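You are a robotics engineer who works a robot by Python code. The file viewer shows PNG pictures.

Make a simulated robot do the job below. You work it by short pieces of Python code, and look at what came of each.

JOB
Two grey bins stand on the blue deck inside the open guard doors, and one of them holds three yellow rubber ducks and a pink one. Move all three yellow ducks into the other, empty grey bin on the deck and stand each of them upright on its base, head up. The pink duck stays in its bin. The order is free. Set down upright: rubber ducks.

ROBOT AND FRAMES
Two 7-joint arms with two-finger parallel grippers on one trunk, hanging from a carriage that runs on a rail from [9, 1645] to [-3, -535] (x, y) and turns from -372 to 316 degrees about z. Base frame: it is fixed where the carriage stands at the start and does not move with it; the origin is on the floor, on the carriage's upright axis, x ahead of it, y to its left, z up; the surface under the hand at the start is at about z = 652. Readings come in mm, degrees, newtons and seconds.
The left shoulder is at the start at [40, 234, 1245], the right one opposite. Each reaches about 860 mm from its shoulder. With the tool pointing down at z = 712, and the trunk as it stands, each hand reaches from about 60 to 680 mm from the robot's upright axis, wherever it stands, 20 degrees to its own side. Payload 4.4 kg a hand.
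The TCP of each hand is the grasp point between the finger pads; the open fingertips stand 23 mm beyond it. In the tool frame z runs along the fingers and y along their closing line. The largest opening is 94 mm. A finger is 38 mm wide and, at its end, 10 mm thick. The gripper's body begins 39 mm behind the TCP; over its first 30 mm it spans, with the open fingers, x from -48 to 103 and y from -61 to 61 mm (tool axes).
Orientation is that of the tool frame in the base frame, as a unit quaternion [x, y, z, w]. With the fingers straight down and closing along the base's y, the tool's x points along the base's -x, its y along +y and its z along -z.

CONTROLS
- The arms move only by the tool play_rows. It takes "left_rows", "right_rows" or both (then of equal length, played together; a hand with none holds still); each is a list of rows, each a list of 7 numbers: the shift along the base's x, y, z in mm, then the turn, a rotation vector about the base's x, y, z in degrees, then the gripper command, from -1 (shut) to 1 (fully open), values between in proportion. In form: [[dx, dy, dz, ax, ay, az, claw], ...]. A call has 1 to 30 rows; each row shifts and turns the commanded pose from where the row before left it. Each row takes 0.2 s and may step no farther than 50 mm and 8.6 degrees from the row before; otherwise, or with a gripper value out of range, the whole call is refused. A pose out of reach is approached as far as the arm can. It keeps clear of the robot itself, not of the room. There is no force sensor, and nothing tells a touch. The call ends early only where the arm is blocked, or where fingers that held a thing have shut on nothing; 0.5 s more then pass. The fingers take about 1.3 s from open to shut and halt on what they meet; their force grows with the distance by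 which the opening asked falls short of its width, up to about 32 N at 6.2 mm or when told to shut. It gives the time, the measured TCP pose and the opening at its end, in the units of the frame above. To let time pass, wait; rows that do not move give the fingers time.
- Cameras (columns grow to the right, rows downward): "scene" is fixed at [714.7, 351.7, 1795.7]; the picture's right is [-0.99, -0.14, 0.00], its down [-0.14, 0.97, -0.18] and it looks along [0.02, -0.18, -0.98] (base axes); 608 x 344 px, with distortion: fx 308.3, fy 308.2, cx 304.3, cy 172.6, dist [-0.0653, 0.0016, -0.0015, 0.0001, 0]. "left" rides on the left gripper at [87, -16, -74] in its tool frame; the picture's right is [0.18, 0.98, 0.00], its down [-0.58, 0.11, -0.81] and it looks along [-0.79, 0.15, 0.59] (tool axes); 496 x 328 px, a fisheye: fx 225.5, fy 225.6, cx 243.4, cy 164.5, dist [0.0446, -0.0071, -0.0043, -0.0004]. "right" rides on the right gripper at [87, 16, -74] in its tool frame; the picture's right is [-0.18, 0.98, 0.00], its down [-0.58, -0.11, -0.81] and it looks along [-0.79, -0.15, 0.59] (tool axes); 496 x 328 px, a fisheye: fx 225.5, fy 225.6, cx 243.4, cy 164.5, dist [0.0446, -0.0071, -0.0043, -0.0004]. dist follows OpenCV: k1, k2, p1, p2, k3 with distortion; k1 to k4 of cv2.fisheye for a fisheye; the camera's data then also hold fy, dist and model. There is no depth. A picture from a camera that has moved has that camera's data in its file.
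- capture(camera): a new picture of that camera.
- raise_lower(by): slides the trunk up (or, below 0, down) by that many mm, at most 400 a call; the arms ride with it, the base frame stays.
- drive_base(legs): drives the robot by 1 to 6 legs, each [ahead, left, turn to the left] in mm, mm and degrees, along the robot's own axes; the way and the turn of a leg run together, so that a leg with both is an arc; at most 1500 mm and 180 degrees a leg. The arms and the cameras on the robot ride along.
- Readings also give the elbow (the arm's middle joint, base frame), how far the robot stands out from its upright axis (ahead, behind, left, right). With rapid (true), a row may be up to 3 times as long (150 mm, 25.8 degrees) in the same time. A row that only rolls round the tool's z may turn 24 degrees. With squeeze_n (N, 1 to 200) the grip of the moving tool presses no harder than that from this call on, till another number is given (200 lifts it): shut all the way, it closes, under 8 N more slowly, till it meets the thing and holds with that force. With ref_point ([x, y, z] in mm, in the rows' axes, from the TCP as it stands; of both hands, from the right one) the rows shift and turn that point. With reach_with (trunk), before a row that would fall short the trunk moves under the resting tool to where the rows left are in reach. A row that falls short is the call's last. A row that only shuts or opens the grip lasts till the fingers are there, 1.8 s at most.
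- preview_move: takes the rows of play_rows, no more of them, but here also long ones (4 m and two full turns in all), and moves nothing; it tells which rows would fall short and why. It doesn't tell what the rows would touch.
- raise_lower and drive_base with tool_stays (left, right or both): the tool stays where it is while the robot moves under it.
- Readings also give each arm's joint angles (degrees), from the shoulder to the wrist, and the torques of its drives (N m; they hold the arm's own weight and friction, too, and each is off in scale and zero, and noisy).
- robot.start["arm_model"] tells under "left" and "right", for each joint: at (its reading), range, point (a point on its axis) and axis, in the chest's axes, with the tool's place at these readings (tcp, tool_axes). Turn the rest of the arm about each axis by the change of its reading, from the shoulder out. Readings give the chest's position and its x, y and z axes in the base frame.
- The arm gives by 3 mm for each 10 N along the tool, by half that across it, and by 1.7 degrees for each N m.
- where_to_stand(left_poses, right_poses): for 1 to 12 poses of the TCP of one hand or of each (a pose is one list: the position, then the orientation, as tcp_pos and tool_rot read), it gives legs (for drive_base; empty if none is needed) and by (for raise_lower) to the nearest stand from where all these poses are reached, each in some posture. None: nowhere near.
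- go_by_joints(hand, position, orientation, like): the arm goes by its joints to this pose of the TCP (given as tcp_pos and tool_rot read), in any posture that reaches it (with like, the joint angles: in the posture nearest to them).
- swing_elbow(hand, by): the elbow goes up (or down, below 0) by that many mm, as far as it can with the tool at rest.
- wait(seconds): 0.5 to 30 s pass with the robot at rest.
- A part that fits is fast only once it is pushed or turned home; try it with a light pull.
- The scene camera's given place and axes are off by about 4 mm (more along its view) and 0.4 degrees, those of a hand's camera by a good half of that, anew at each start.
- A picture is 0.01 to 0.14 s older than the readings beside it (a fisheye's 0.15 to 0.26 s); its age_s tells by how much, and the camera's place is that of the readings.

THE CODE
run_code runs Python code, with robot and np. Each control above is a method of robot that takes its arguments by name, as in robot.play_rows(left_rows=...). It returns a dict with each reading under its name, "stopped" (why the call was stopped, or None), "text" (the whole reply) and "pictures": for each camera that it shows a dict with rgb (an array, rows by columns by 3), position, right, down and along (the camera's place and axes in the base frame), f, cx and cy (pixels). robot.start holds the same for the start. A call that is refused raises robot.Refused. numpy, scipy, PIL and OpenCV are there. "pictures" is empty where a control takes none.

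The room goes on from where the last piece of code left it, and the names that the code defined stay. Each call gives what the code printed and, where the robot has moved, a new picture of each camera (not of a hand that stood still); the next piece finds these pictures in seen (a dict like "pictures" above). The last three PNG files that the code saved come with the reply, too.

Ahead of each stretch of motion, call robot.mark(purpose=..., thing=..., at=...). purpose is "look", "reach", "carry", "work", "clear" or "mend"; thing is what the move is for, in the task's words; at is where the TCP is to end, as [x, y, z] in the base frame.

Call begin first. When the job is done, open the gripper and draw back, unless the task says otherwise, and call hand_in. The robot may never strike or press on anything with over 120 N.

Request:
begin()

```text
The code runs in /workdir/runs/start0.
t: 0.0
left_tcp_pos: [457.4, 225.3, 984.4]
left_tool_rot: [-0.001, 1.0, 0.0, 0.0]
left_gripper_width: 94.0
left_joint angles: [39.5, 38.1, -39.9, 115.4, 58.6, -115.1, 52.8]
left_joint torques: [17.45, 3.52, 11.16, 2.42, 0.15, 0.18, -0.24]
left_elbow: [254.7, 448.3, 1023.2]
right_tcp_pos: [495.3, -115.4, 975.0]
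right_tool_rot: [-0.001, 1.0, 0.0, 0.0]
right_gripper_width: 94.0
right_joint angles: [46.5, 22.8, -48.5, 103.9, 52.7, -115.2, 57.5]
right_joint torques: [18.04, 0.69, 5.99, 5.38, 0.05, 0.1, 0.13]
right_elbow: [314.5, -360.5, 1017.6]
trunk travel left (down, up): [-382.0, 388.0]
robot x, y, heading: [-0.8, -1.1, 0.0]
stands out: [548.0, 94.0, 531.0, 435.0]
chest position: [0.1, 0.8, 1244.8]
chest axes: [[1.0, 0.0, 0.0], [0.0, 1.0, 0.0], [0.0, 0.0, 1.0]]
at 0 s; pictures: scene, right, left
```

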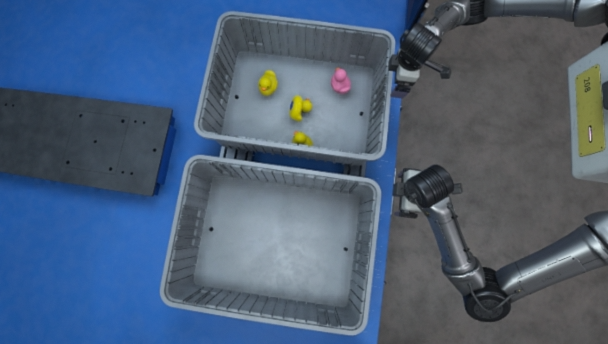

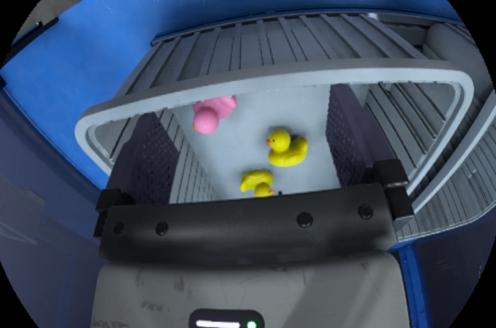

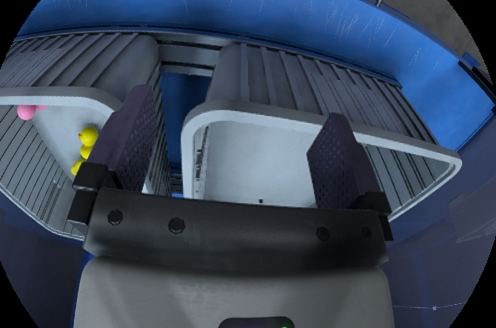

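```python
import cv2, json
from PIL import Image
S=robot.start
for k,v in S.items():
    if k not in('pictures','text'): print(k, v)
for c,p in S['pictures'].items():
    print(c,{k:v for k,v in p.items() if k!='rgb'})
def save(name,rgb,box=None,s=3):
    im=rgb
    if box: im=rgb[box[1]:box[3],box[0]:box[2]]
    im=cv2.resize(im,None,fx=s,fy=s,interpolation=cv2.INTER_CUBIC)
    Image.fromarray(im).save(name)
P=S['pictures']
save('a.png',P['scene']['rgb'],(150,0,450,344),4)
save('b.png',P['right']['rgb'],None,3)
save('c.png',P['left']['rgb'],None,3)
```

```text
stopped None
t 0.0
left_tcp_pos [457.4, 225.3, 984.4]
left_tool_rot [-0.001, 1.0, 0.0, 0.0]
left_gripper_width 94.0
left_joint angles [39.5, 38.1, -39.9, 115.4, 58.6, -115.1, 52.8]
left_joint torques [17.45, 3.52, 11.16, 2.42, 0.15, 0.18, -0.24]
left_elbow [254.7, 448.3, 1023.2]
right_tcp_pos [495.3, -115.4, 975.0]
right_tool_rot [-0.001, 1.0, 0.0, 0.0]
right_gripper_width 94.0
right_joint angles [46.5, 22.8, -48.5, 103.9, 52.7, -115.2, 57.5]
right_joint torques [18.04, 0.69, 5.99, 5.38, 0.05, 0.1, 0.13]
right_elbow [314.5, -360.5, 1017.6]
trunk travel left (down, up) [-382.0, 388.0]
robot x, y, heading [-0.8, -1.1, 0.0]
stands out [548.0, 94.0, 531.0, 435.0]
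chest position [0.1, 0.8, 1244.8]
chest axes [[1.0, 0.0, 0.0], [0.0, 1.0, 0.0], [0.0, 0.0, 1.0]]
arm_model {'left': {'at': [39.47, 38.08, -39.92, 115.37, 58.65, -115.14, 52.76], 'range': [[-66.0, 170.0], [-23.0, 147.0], [-147.0, 147.0], [2.0, 144.0], [-164.0, 164.0], [-115.0, 115.0], [-172.0, 172.0]], 'point': [[40.0, 161.4, 0.0], [40.0, 234.3, 0.0], [96.2, 303.6, -68.3], [253.8, 449.5, -221.9], [336.3, 385.1, -192.4], [457.5, 225.6, -98.3], [457.5, 225.6, -153.3]], 'axis': [[0.0, -1.0, 0.0], [0.772, 0.0, 0.6356], [-0.5003, -0.6168, 0.6077], [-0.1948, -0.6037, -0.7731], [-0.5479, 0.7207, -0.4248], [-0.7961, -0.6052, 0.0001], [0.0001, 0.0, 1.0]], 'slides': [False, False, False, False, False, False, False], 'tcp': [457.5, 225.6, -260.3], 'tool_axes': [[-1.0, -0.0001, 0.0001], [-0.0001, 1.0, 0.0], [-0.0001, 0.0, -1.0]]}, 'right': {'at': [46.5, 22.78, -48.53, 103.92, 52.67, -115.17, 57.53], 'range': [[-66.0, 170.0], [-23.0, 147.0], [-147.0, 147.0], [2.0, 144.0], [-164.0, 164.0], [-115.0, 115.0], [-172.0, 172.0]], 'point': [[40.0, -161.4, 0.0], [40.0, -234.4, 0.0], [115.1, -277.8, -71.3], [311.3, -357.7, -228.9], [387.2, -284.7, -201.8], [494.7, -115.7, -107.7], [494.7, -115.7, -162.7]], 'axis': [[0.0, -1.0, 0.0], [-0.6884, 0.0, -0.7254], [0.6688, -0.3872, -0.6347], [0.3299, -0.6105, 0.72], [0.4858, 0.7638, 0.4251], [0.8437, -0.5369, 0.0004], [0.0003, -0.0004, -1.0]], 'slides': [False, False, False, False, False, False, False], 'tcp': [494.8, -115.7, -269.7], 'tool_axes': [[-1.0, 0.0001, -0.0003], [0.0001, 1.0, -0.0004], [0.0003, -0.0004, -1.0]]}}
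scene {'position': array([ 714.7,  351.7, 1795.7]), 'right': array([-0.9905, -0.1375,  0.    ]), 'down': array([-0.1353,  0.9748, -0.1774]), 'along': array([ 0.0244, -0.1757, -0.9841]), 'f': 308.3, 'cx': 304.3, 'cy': 172.6, 'fy': 308.2, 'dist': array([-0.0653,  0.0016, -0.0015,  0.0001,  0.    ]), 'model': 'radial', 'age_s': 0.087}
right {'position': array([ 407.8,  -98.9, 1050.5]), 'right': array([ 0.1849,  0.9828, -0.0013]), 'down': array([ 0.5825, -0.1085,  0.8055]), 'along': array([ 0.7915, -0.1497, -0.5926]), 'f': 225.5, 'cx': 243.4, 'cy': 164.5, 'fy': 225.6, 'dist': array([ 0.0446, -0.0071, -0.0043, -0.0004]), 'model': 'fisheye', 'age_s': 0.24}
left {'position': array([ 369.1,  209.5, 1059.6]), 'right': array([-1.848e-01,  9.828e-01,  2.000e-04]), 'down': array([0.5808, 0.1091, 0.8067]), 'along': array([ 0.7928,  0.1492, -0.591 ]), 'f': 225.5, 'cx': 243.4, 'cy': 164.5, 'fy': 225.6, 'dist': array([ 0.0446, -0.0071, -0.0043, -0.0004]), 'model': 'fisheye', 'age_s': 0.169}
at 0 s; pictures: a.png, b.png, c.png
```

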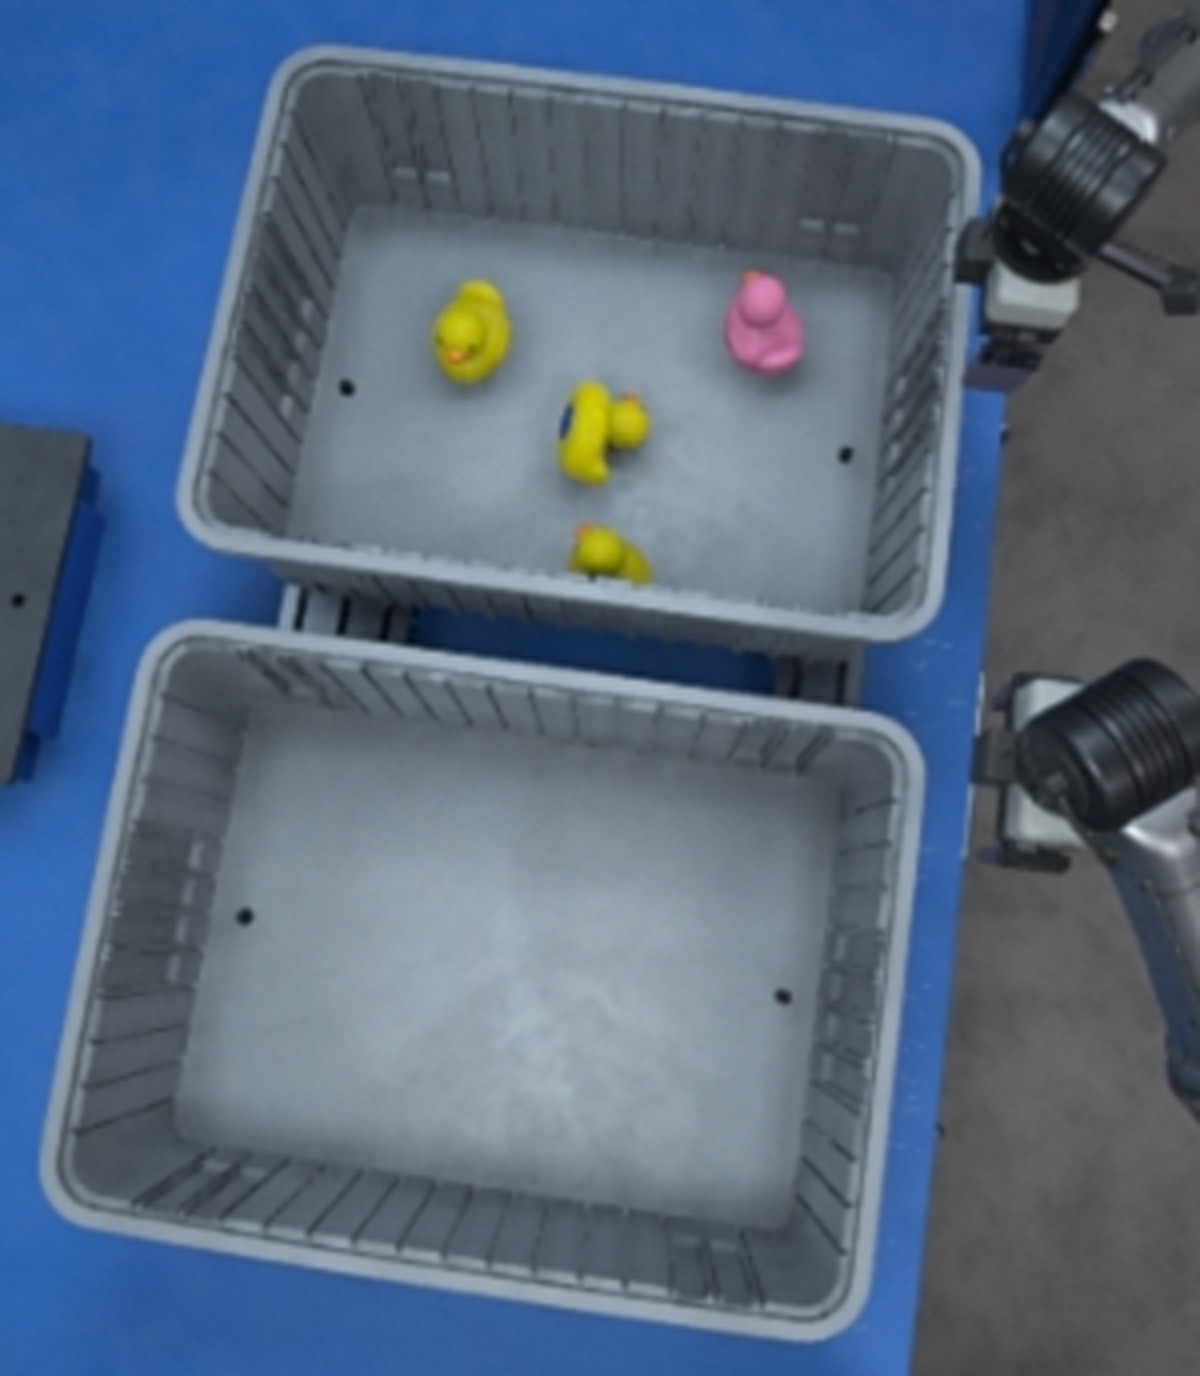

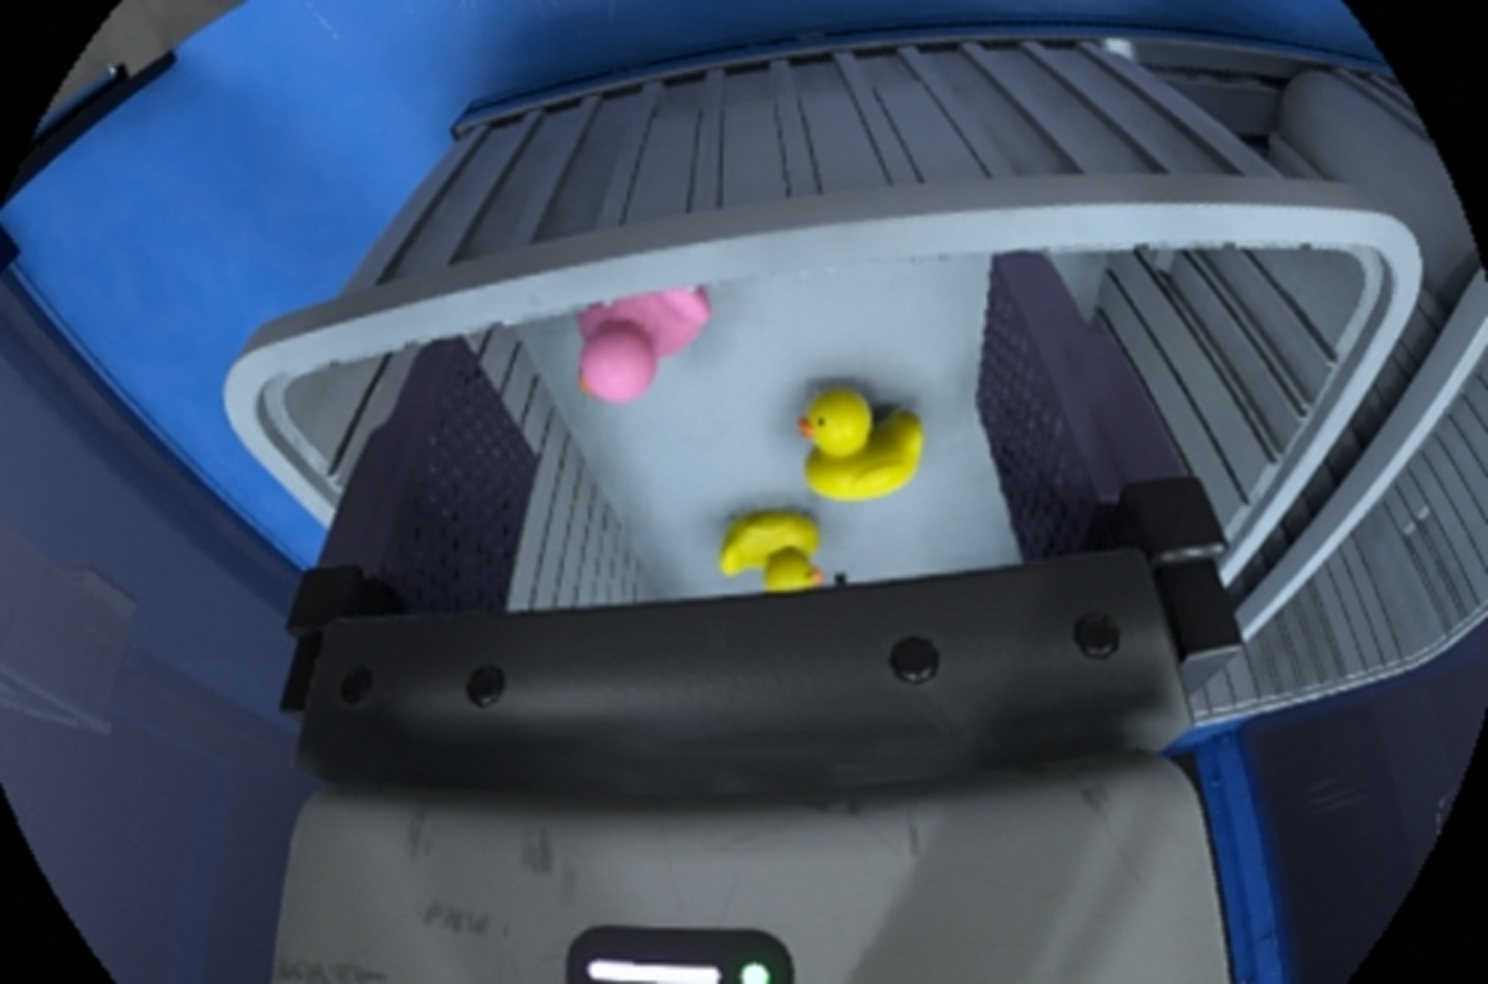

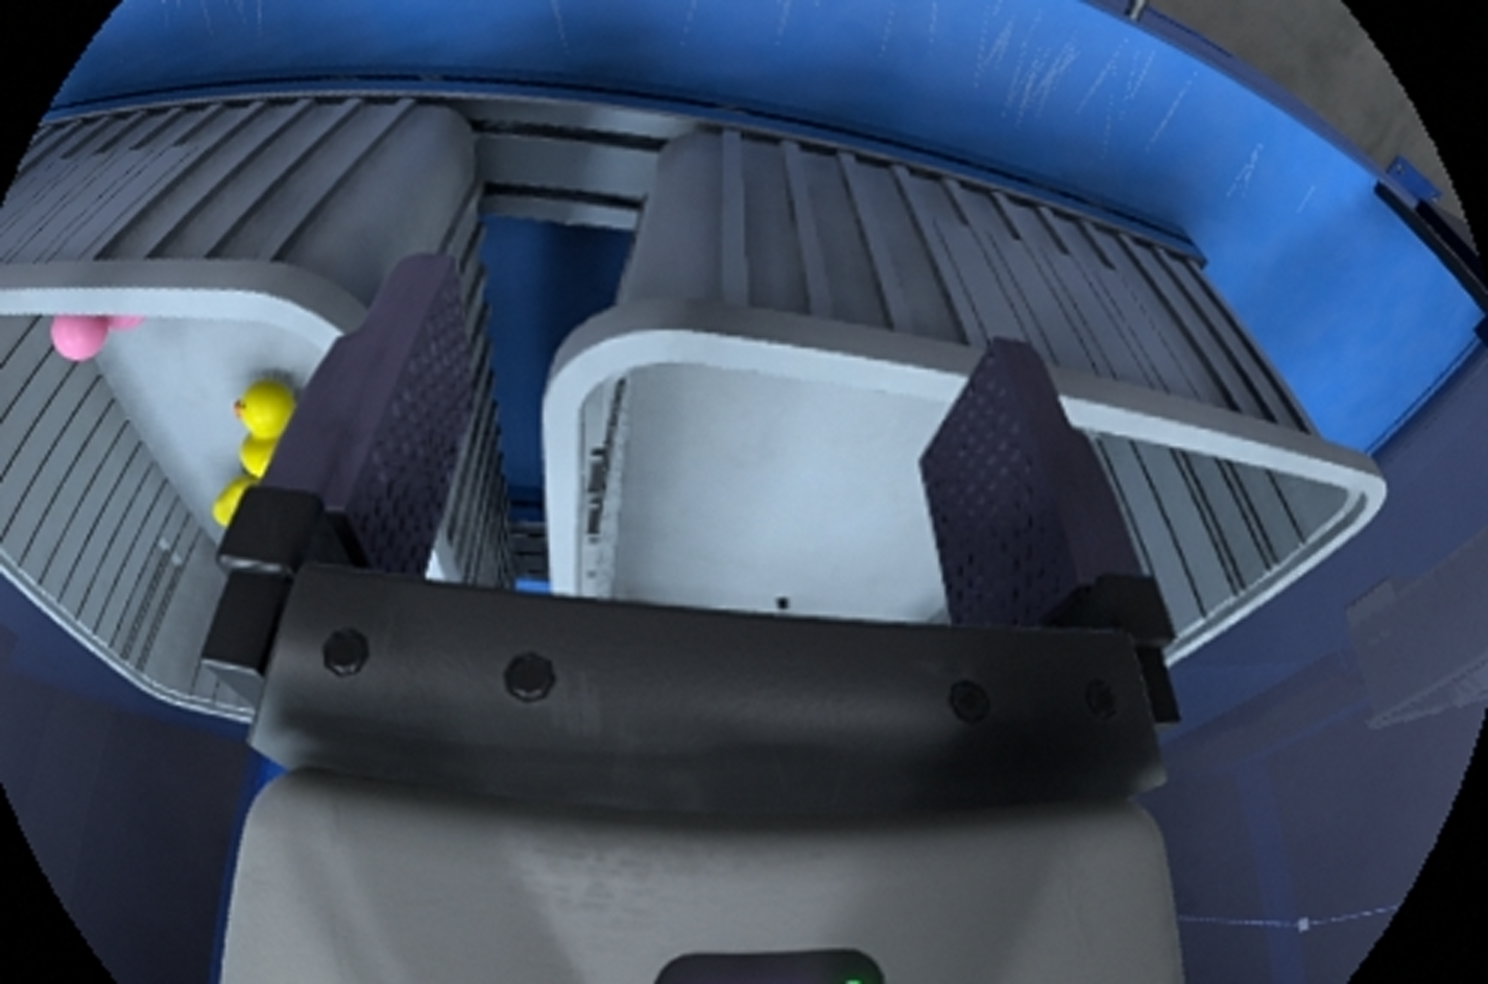

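```python
from scipy.spatial.transform import Rotation as Rot
def KD(p):
    K=np.array([[p['f'],0,p['cx']],[0,p.get('fy',p['f']),p['cy']],[0,0,1.]])
    return K,np.array(p['dist'],float)
def ray(p,u,v):
    K,D=KD(p); pt=np.array([[[u,v]]],float)
    if p['model']=='fisheye':
        x=(u-p['cx'])/p['f']; y=(v-p['cy'])/p['fy']; td=np.hypot(x,y); th=td
        for _ in range(30):
            f=th*(1+D[0]*th**2+D[1]*th**4+D[2]*th**6+D[3]*th**8)-td
            df=1+3*D[0]*th**2+5*D[1]*th**4+7*D[2]*th**6+9*D[3]*th**8
            th-=f/df
        c=np.array([np.sin(th)*x/max(td,1e-9),np.sin(th)*y/max(td,1e-9),np.cos(th)])
    else:
        n=cv2.undistortPoints(pt,K,D)[0,0]; c=np.array([n[0],n[1],1.])
    d=c[0]*np.array(p['right'])+c[1]*np.array(p['down'])+c[2]*np.array(p['along'])
    return np.array(p['position'],float),d/np.linalg.norm(d)
def proj(p,X):
    X=np.atleast_2d(np.array(X,float))-p['position']
    c=np.stack([X@p['right'],X@p['down'],X@p['along']],1)
    K,D=KD(p)
    if p['model']=='fisheye':
        r=np.hypot(c[:,0],c[:,1]); th=np.arctan2(r,c[:,2])
        td=th*(1+D[0]*th**2+D[1]*th**4+D[2]*th**6+D[3]*th**8)
        return np.stack([p['cx']+p['f']*td*c[:,0]/np.maximum(r,1e-9),p['cy']+p['fy']*td*c[:,1]/np.maximum(r,1e-9)],1)
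    return cv2.projectPoints(c.reshape(-1,1,3),np.zeros(3),np.zeros(3),K,D)[0].reshape(-1,2)
def onz(p,u,v,z):
    o,d=ray(p,u,v); return o+d*(z-o[2])/d[2]
def tri(*obs):
    A=np.zeros((3,3));b=np.zeros(3);R=[]
    for p,u,v in obs:
        o,d=ray(p,u,v);M=np.eye(3)-np.outer(d,d);A+=M;b+=M@o;R.append((o,M))
    X=np.linalg.solve(A,b)
    return X.round(1),[round(float(np.linalg.norm(M@(X-o))),1) for o,M in R]
sc,ri,le=P['scene'],P['right'],P['left']
def s4(x,y): return (150+(x+.5)/4-.5,(y+.5)/4-.5)
def s3(x,y): return ((x+.5)/3-.5,(y+.5)/3-.5)
print('hole far src',tri((sc,*s4(346,387)),(ri,*s3(840,579))))
print('hole far dst',tri((sc,*s4(245,916)),(le,*s3(783,603))))
print('pink head',tri((sc,*s4(762,298)),(ri,*s3(618,366)),(le,*s3(79,335))))
print('lying head',tri((sc,*s4(628,424)),(ri,*s3(839,421)),(le,*s3(267,408))))
print('lying beak',tri((sc,*s4(633,399)),(ri,*s3(804,428)),(le,*s3(240,409))))
print('far head',tri((sc,*s4(459,335)),(ri,*s3(789,574))))
print('far beak',tri((sc,*s4(455,357)),(ri,*s3(818,576))))
print('rim src near right corner',tri((sc,*s4(962,138)),(ri,*s3(240,385))))
print('rim src near left corner',tri((sc,*s4(925,625)),(ri,*s3(1400,235)),))
print('rim dst near right corner',tri((sc,*s4(905,733)),(le,*s3(585,355))))
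print('rim dst near left corner',tri((sc,*s4(850,1325)),(le,*s3(1378,485))))
save('a.png',sc['rgb'],(245,55,365,160),10)
```

```text
hole far src (array([1038.8, -100.1,  703.6]), [1.4, 1.4])
hole far dst (array([1039.7,  398.3,  705.3]), [2.1, 2.1])
pink head (array([ 658.7, -213.5,  763.7]), [3.6, 2.1, 4.0])
lying head (array([765.1, -90.1, 729.6]), [3.5, 0.9, 4.1])
lying beak (array([ 763.9, -114.2,  733.7]), [4.2, 0.5, 4.2])
far head (array([ 930.8, -144. ,  752.6]), [1.7, 1.7])
far beak (array([ 929.6, -118.9,  758.5]), [1.1, 1.1])
rim src near right corner (array([ 519.5, -311. ,  889.1]), [0.2, 0.2])
rim src near left corner (array([514.7, 108.7, 893.7]), [0.9, 0.9])
rim dst near right corner (array([522.7, 191. , 894.7]), [1.4, 1.4])
rim dst near left corner (array([516.4, 611.7, 892.5]), [0.0, 0.0])
at 0 s; pictures: a.png
```

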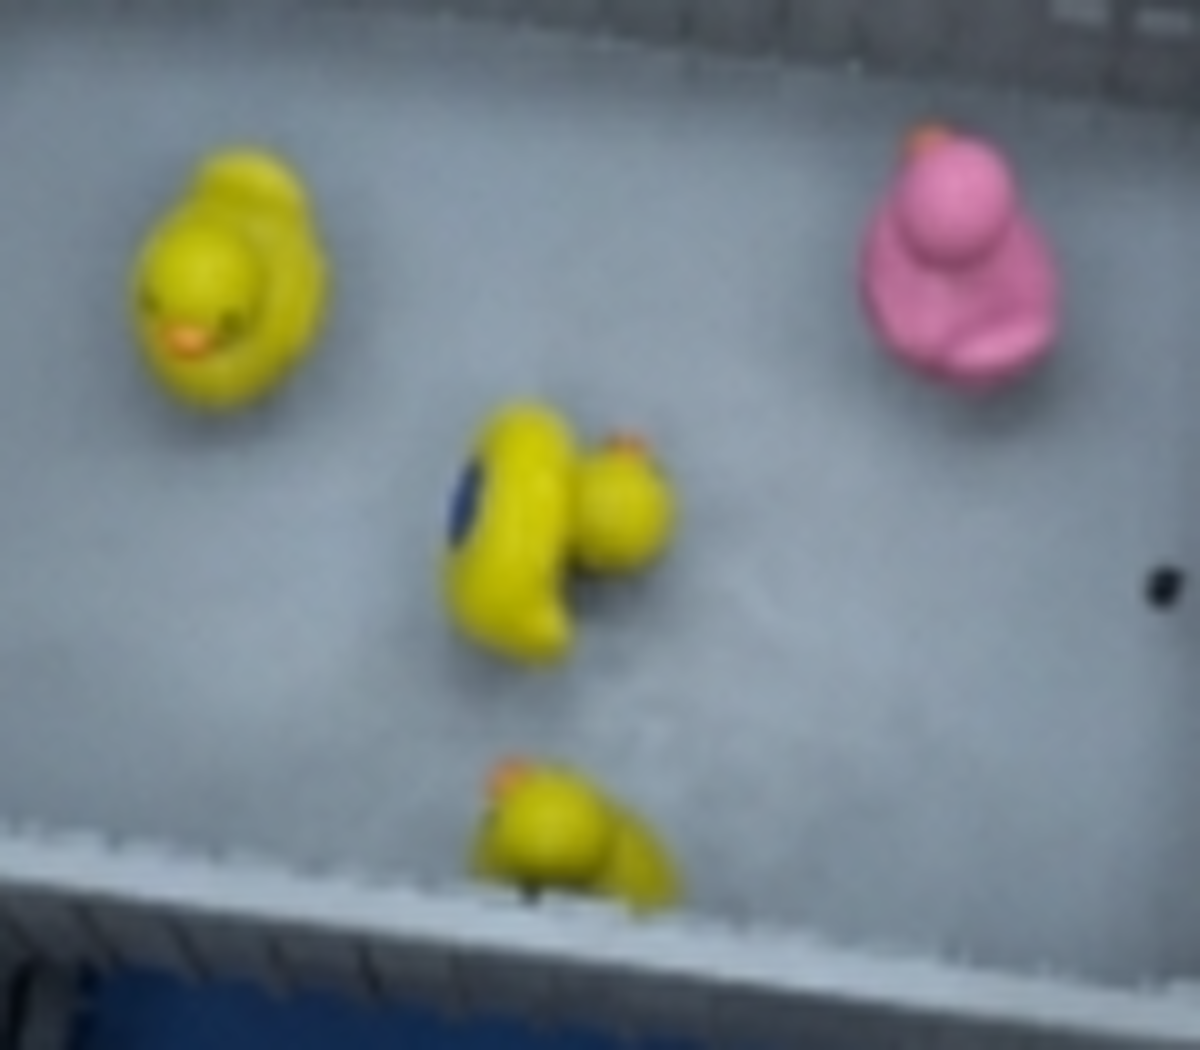

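```python
def avg(cam,n=8):
    ps=[robot.capture(camera=cam)['pictures'][cam] for _ in range(n)]
    p=dict(ps[-1]); p['rgb']=np.mean([q['rgb'] for q in ps],0).round().astype(np.uint8); return p
sc=avg('scene');ri=avg('right');le=avg('left')
sc0,ri0,le0=sc,ri,le
for n,pts,z in [('src rim',[(290,58),(962,138),(925,625),(185,530)],892),('dst rim',[(160,632),(905,733),(850,1325),(50,1205)],892),
 ('src floor',[(355,208),(890,272),(862,610),(290,535)],704),('dst floor',[(250,715),(835,790),(790,1228),(178,1135)],704),
 ('holes',[(346,387),(845,455),(245,916),(783,996)],704)]:
    print(n,[onz(sc,*s4(*q),z).round().tolist() for q in pts])
def ortho(p,x0,x1,y0,y1,z,s=2,grid=50):
    # image: right = -y ; down = -x
    xs=np.arange(x1,x0,-1/s);ys=np.arange(y1,y0,-1/s)
    Y,X=np.meshgrid(ys,xs)
    uv=proj(p,np.stack([X.ravel(),Y.ravel(),np.full(X.size,z)],1)).astype(np.float32)
    im=cv2.remap(p['rgb'],uv[:,0].reshape(X.shape),uv[:,1].reshape(X.shape),cv2.INTER_CUBIC)
    for x in range(int(np.ceil(x0/grid))*grid,x1,grid):
        r=int((x1-x)*s); im[r:r+1,::3]=(255,0,0); cv2.putText(im,str(x),(2,r-2),0,.45,(255,255,255),1)
    for y in range(int(np.ceil(y0/grid))*grid,y1,grid):
        c=int((y1-y)*s); im[::3,c:c+1]=(255,0,0); cv2.putText(im,str(y),(c+2,12),0,.45,(255,255,255),1)
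    return im
Image.fromarray(ortho(sc,600,1020,-280,100,730,2.5)).save('a.png')
Image.fromarray(ortho(sc,400,1200,-450,700,892,1)).save('b.png')
save('c.png',ri['rgb'],(180,85,330,205),8)
```

```text
src rim [[1085.0, -307.0, 892.0], [520.0, -309.0, 892.0], [515.0, 108.0, 892.0], [1085.0, 111.0, 892.0]]
dst rim [[1088.0, 193.0, 892.0], [522.0, 192.0, 892.0], [516.0, 612.0, 892.0], [1087.0, 614.0, 892.0]]
src floor [[1064.0, -285.0, 704.0], [538.0, -288.0, 704.0], [532.0, 51.0, 704.0], [1063.0, 53.0, 704.0]]
dst floor [[1068.0, 224.0, 704.0], [539.0, 218.0, 704.0], [535.0, 594.0, 704.0], [1064.0, 593.0, 704.0]]
holes [[1038.0, -98.0, 704.0], [563.0, -95.0, 704.0], [1039.0, 400.0, 704.0], [564.0, 403.0, 704.0]]
at 0 s; pictures: a.png, b.png, c.png
```

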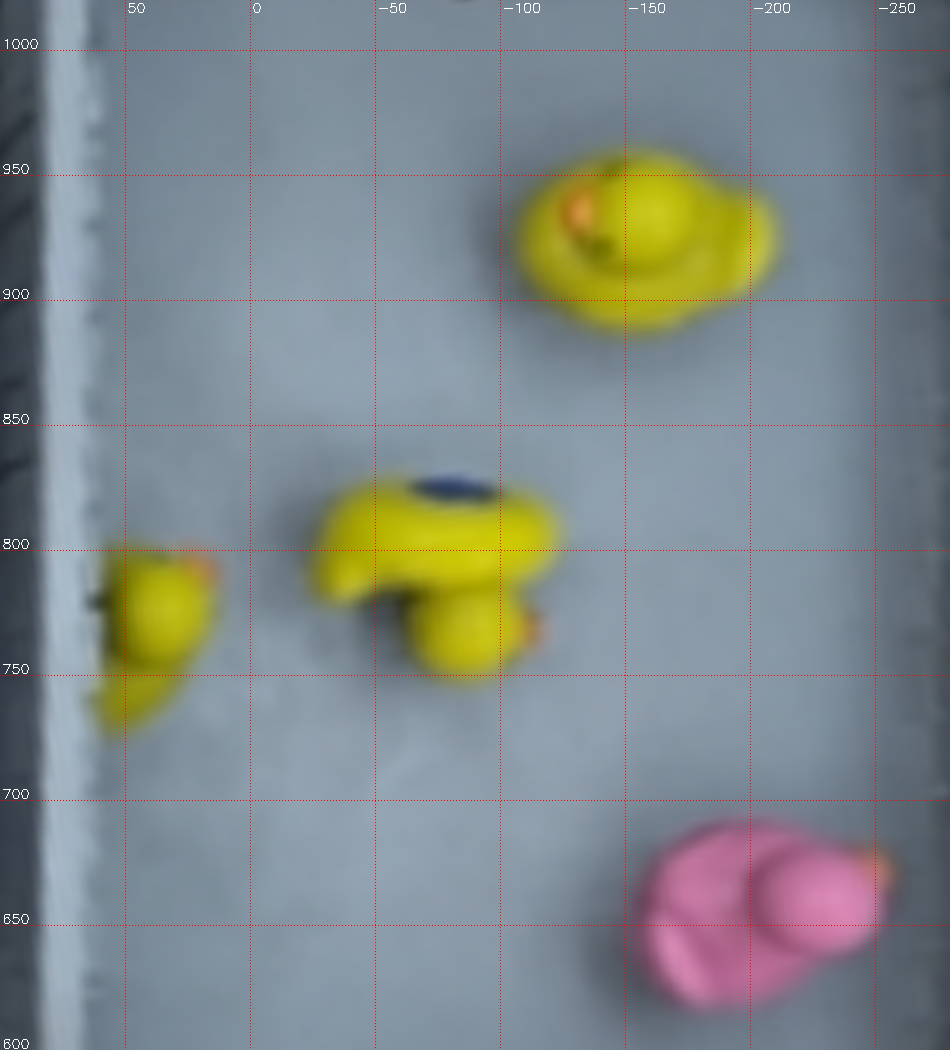

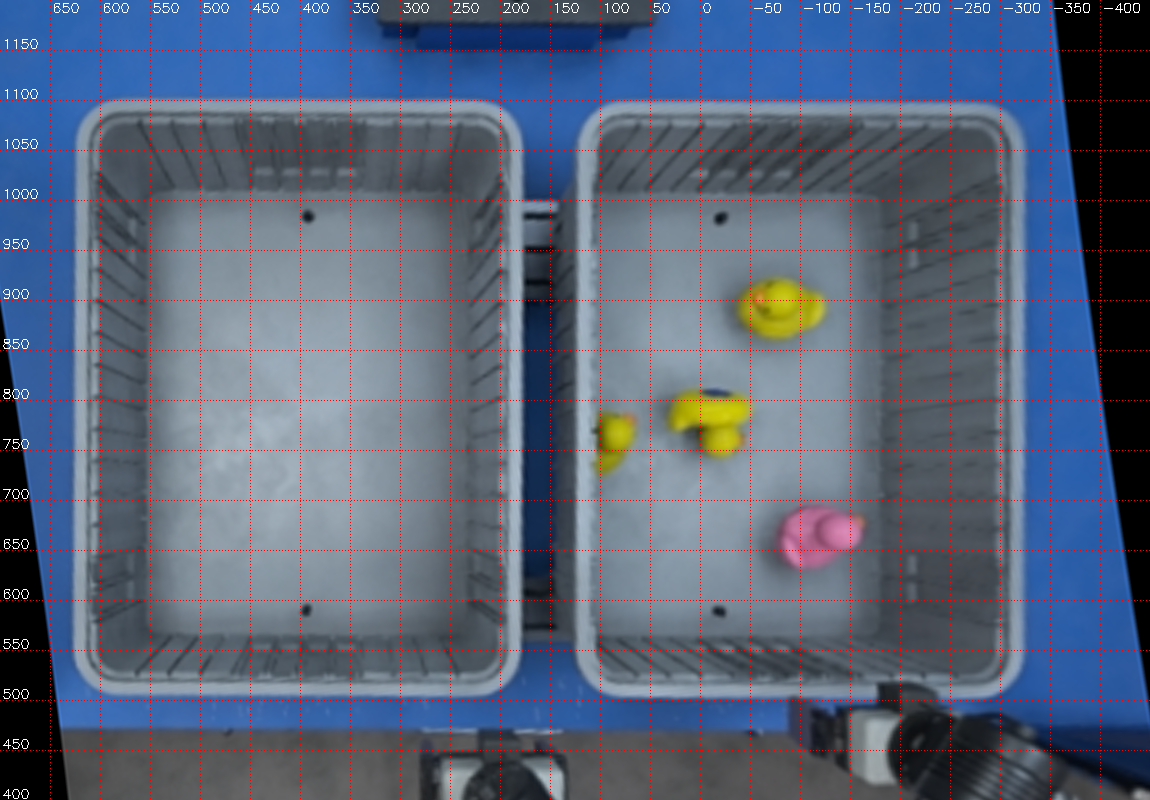

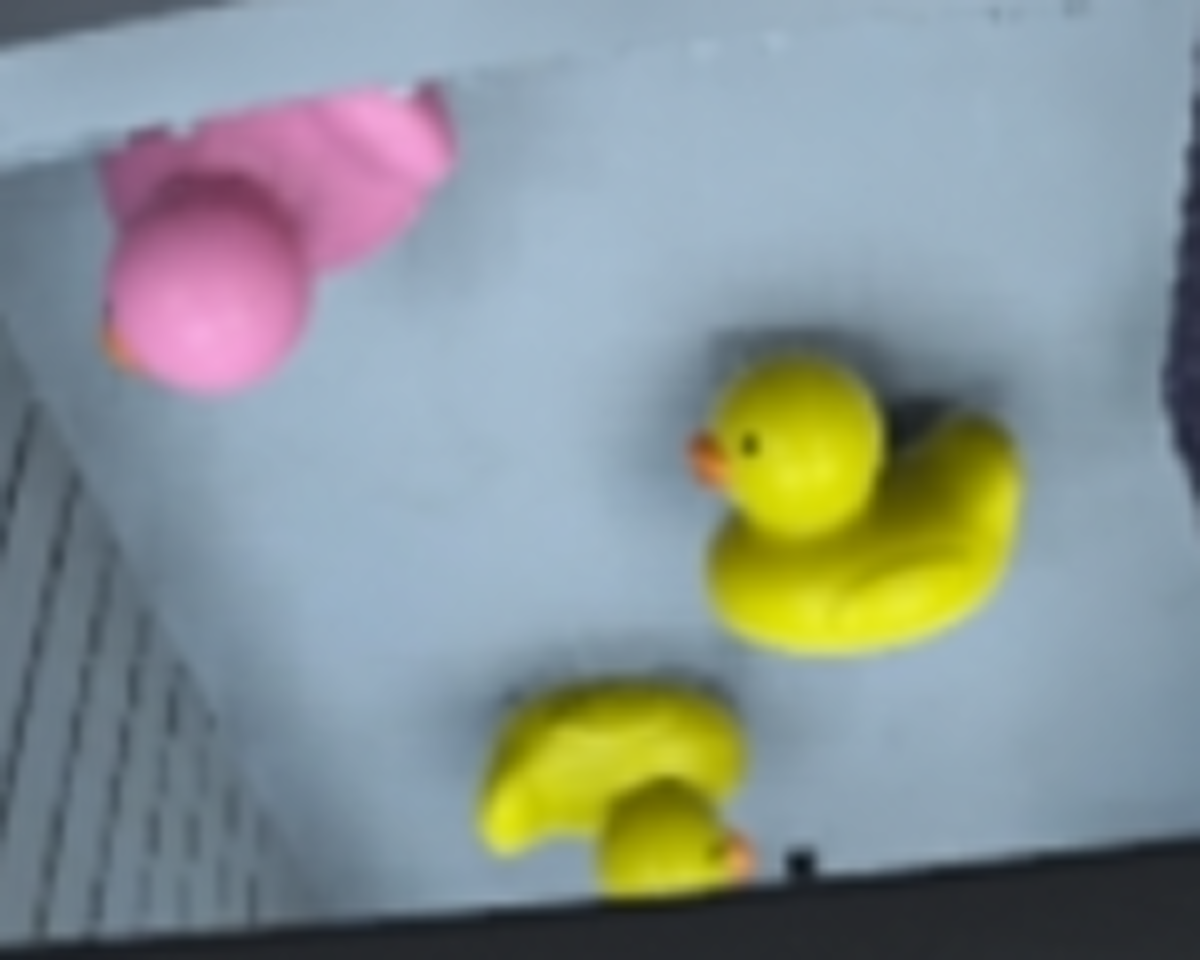

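```python
def gam(rgb,g=0.55): return (255*(rgb/255.)**g).astype(np.uint8)
save('a.png',gam(ri['rgb']),None,3)
save('b.png',gam(le['rgb']),None,3)
save('c.png',gam(sc['rgb'],.7),(340,0,608,344),4)
print(onz(ri,*s3(172,57),652),onz(le,*s3(1378,187),652),onz(sc,407,30,652),onz(sc,400,100,652),onz(sc,379,340,652))
```

```text
[ 401.56937495 -468.49412425  652.        ] [407.3065176  747.64150366 652.        ] [ 398.97604589 -515.06459821  652.        ] [ 406.55685744 -195.073363    652.        ] [400.64308284 704.53805847 652.        ]
at 0 s; pictures: a.png, b.png, c.png
```

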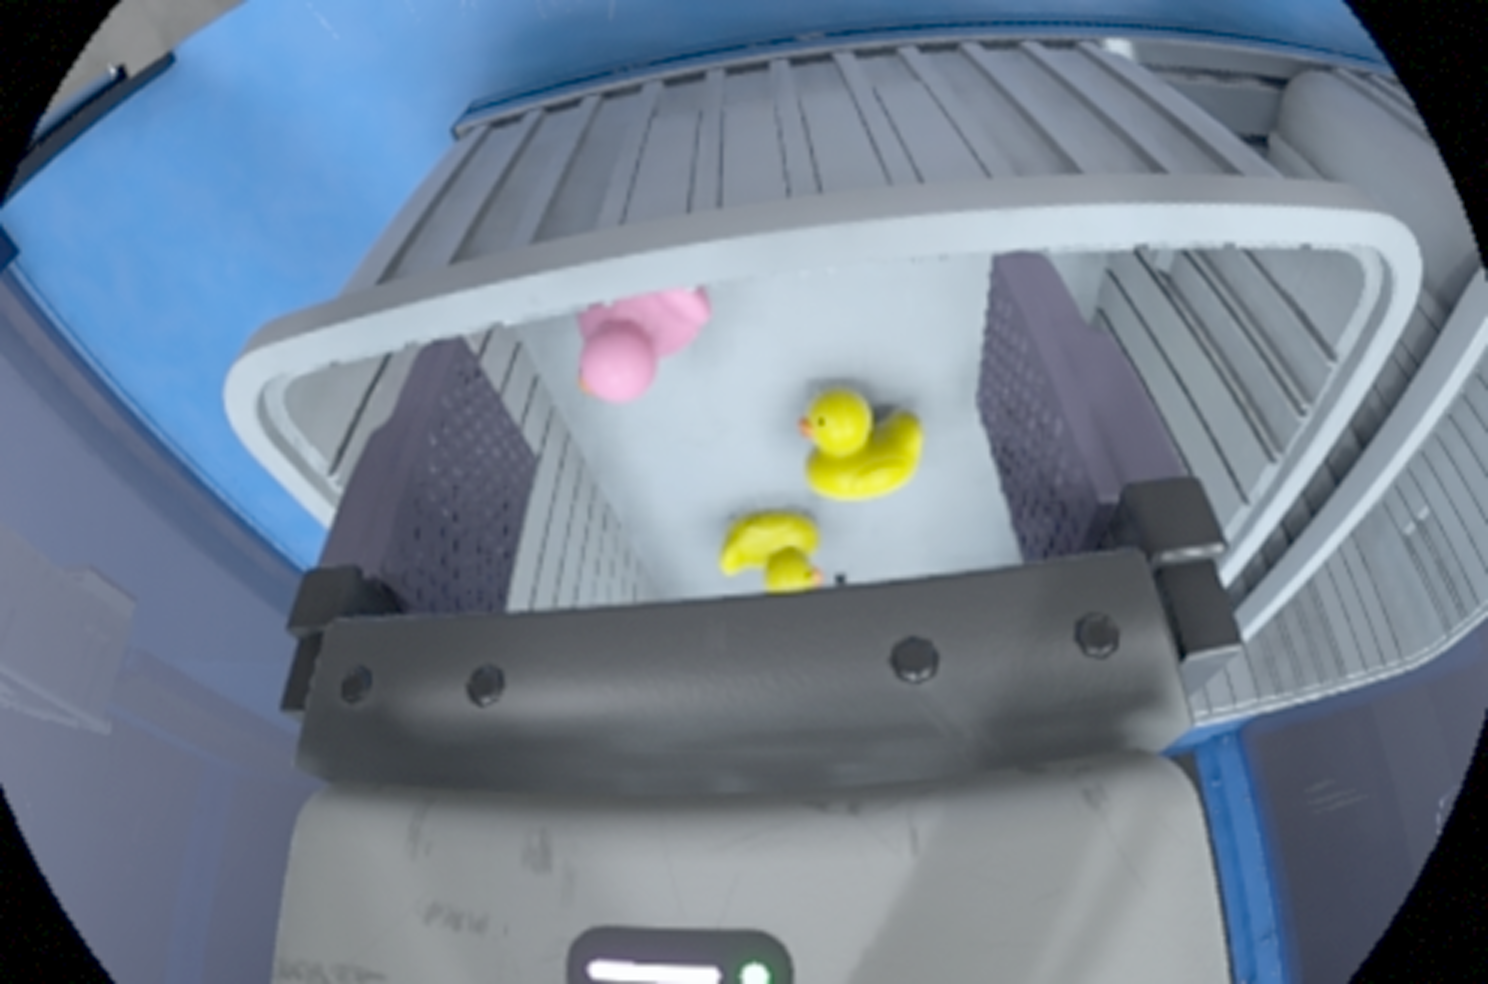

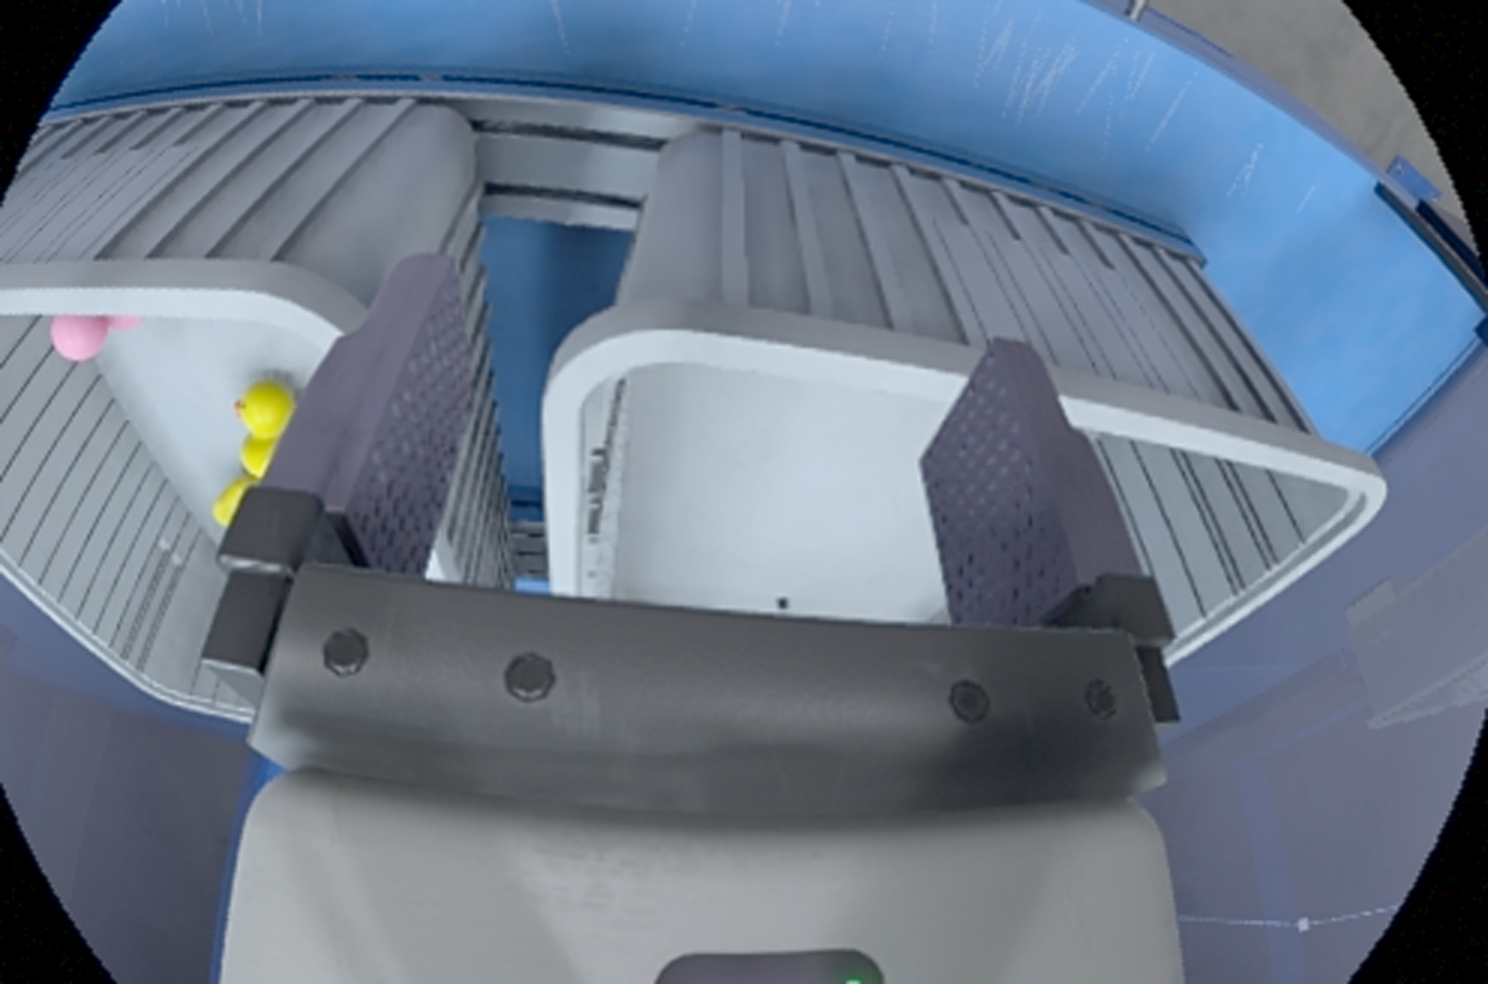

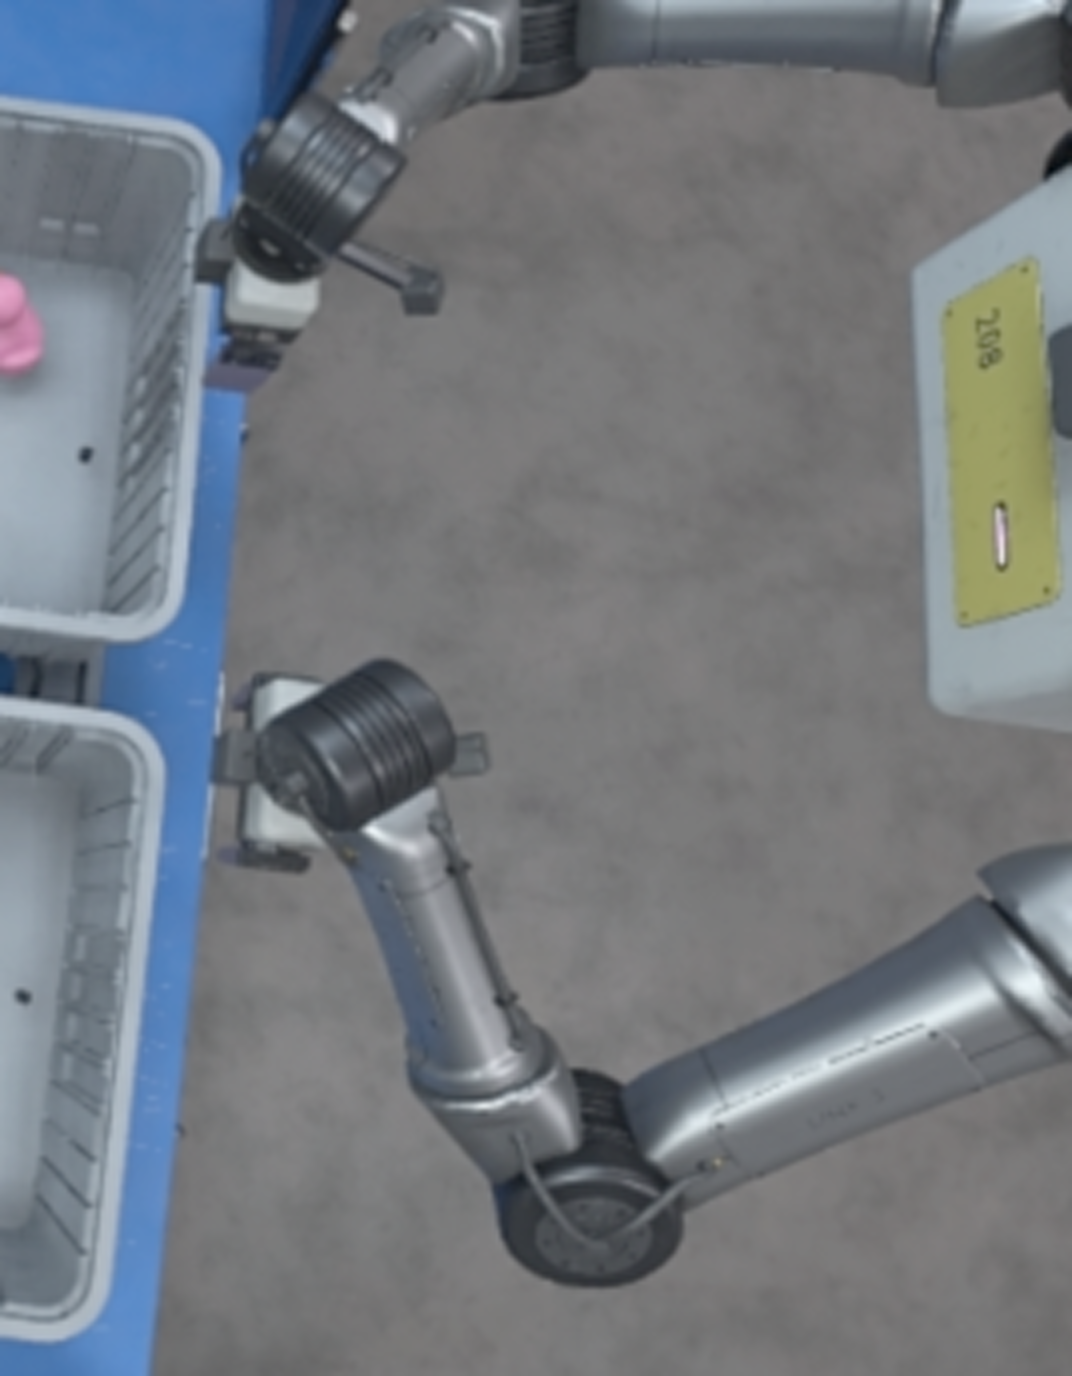

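```python
R0=np.diag([-1.,1,-1])
def Rz(a): return Rot.from_euler('z',a,degrees=True).as_matrix()
def Ry(a): return Rot.from_euler('y',a,degrees=True).as_matrix()
def Rx(a): return Rot.from_euler('x',a,degrees=True).as_matrix()
def tool(az,tilt,roll=0): return Rz(az)@Ry(-tilt)@R0@Rz(roll)   # tilt: fingers lean toward azimuth az
def pose(p,R): return list(map(float,p))+Rot.from_matrix(R).as_quat().tolist()
print(tool(0,45).round(2))
pB=pose([762,-88,736],tool(0,45)); pA=pose([928,-144,762],tool(0,35)); pC=pose([774,44,765],Rx(15)@tool(110,0))
pB2=pose([860,380,765],tool(0,62,180))
for n,ps in [('B',[pB]),('A',[pA]),('C',[pC]),('B2',[pB2]),('all',[pB,pA,pC,pB2])]:
    for h in ('right','left'):
        try:
            r=robot.where_to_stand(**{h+'_poses':ps}); print(n,h,r['text'])
        except robot.Refused as e: print(n,h,e)
r=robot.preview_move(right_rows=[[150,0,20,0,-10,0,1]])
print(r)
```

```text
[[-0.71  0.    0.71]
 [ 0.    1.    0.  ]
 [-0.71  0.   -0.71]]
B right legs: [[0.0, 0.0, 30.0]]
by: -200.0
B left legs: [[-0.4, -80.1, 0.0], [0.0, 0.0, -30.0]]
by: -200.0
A right legs: [[0.0, 0.0, 60.0]]
by: -300.0
A left legs: [[0.0, 0.0, -90.0]]
by: -300.0
C right legs: [[0.0, 0.0, 60.0]]
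by: -300.0
C left legs: [[0.0, 0.0, -60.0]]
by: -300.0
B2 right legs: [[1.2, 219.9, 0.0], [0.0, 0.0, 60.0]]
by: -300.0
B2 left legs: [[0.8, 144.9, 0.0], [0.0, 0.0, -30.0]]
by: -300.0
all right legs: [[0.8, 144.9, 0.0], [0.0, 0.0, 60.0]]
by: -300.0
all left legs: [[0.0, 0.0, -60.0]]
by: -300.0
{'stopped': None, 'text': 'every row is in reach', 'every row is in reach': '', 'pictures': {}}
at 0 s; pictures: scene
```

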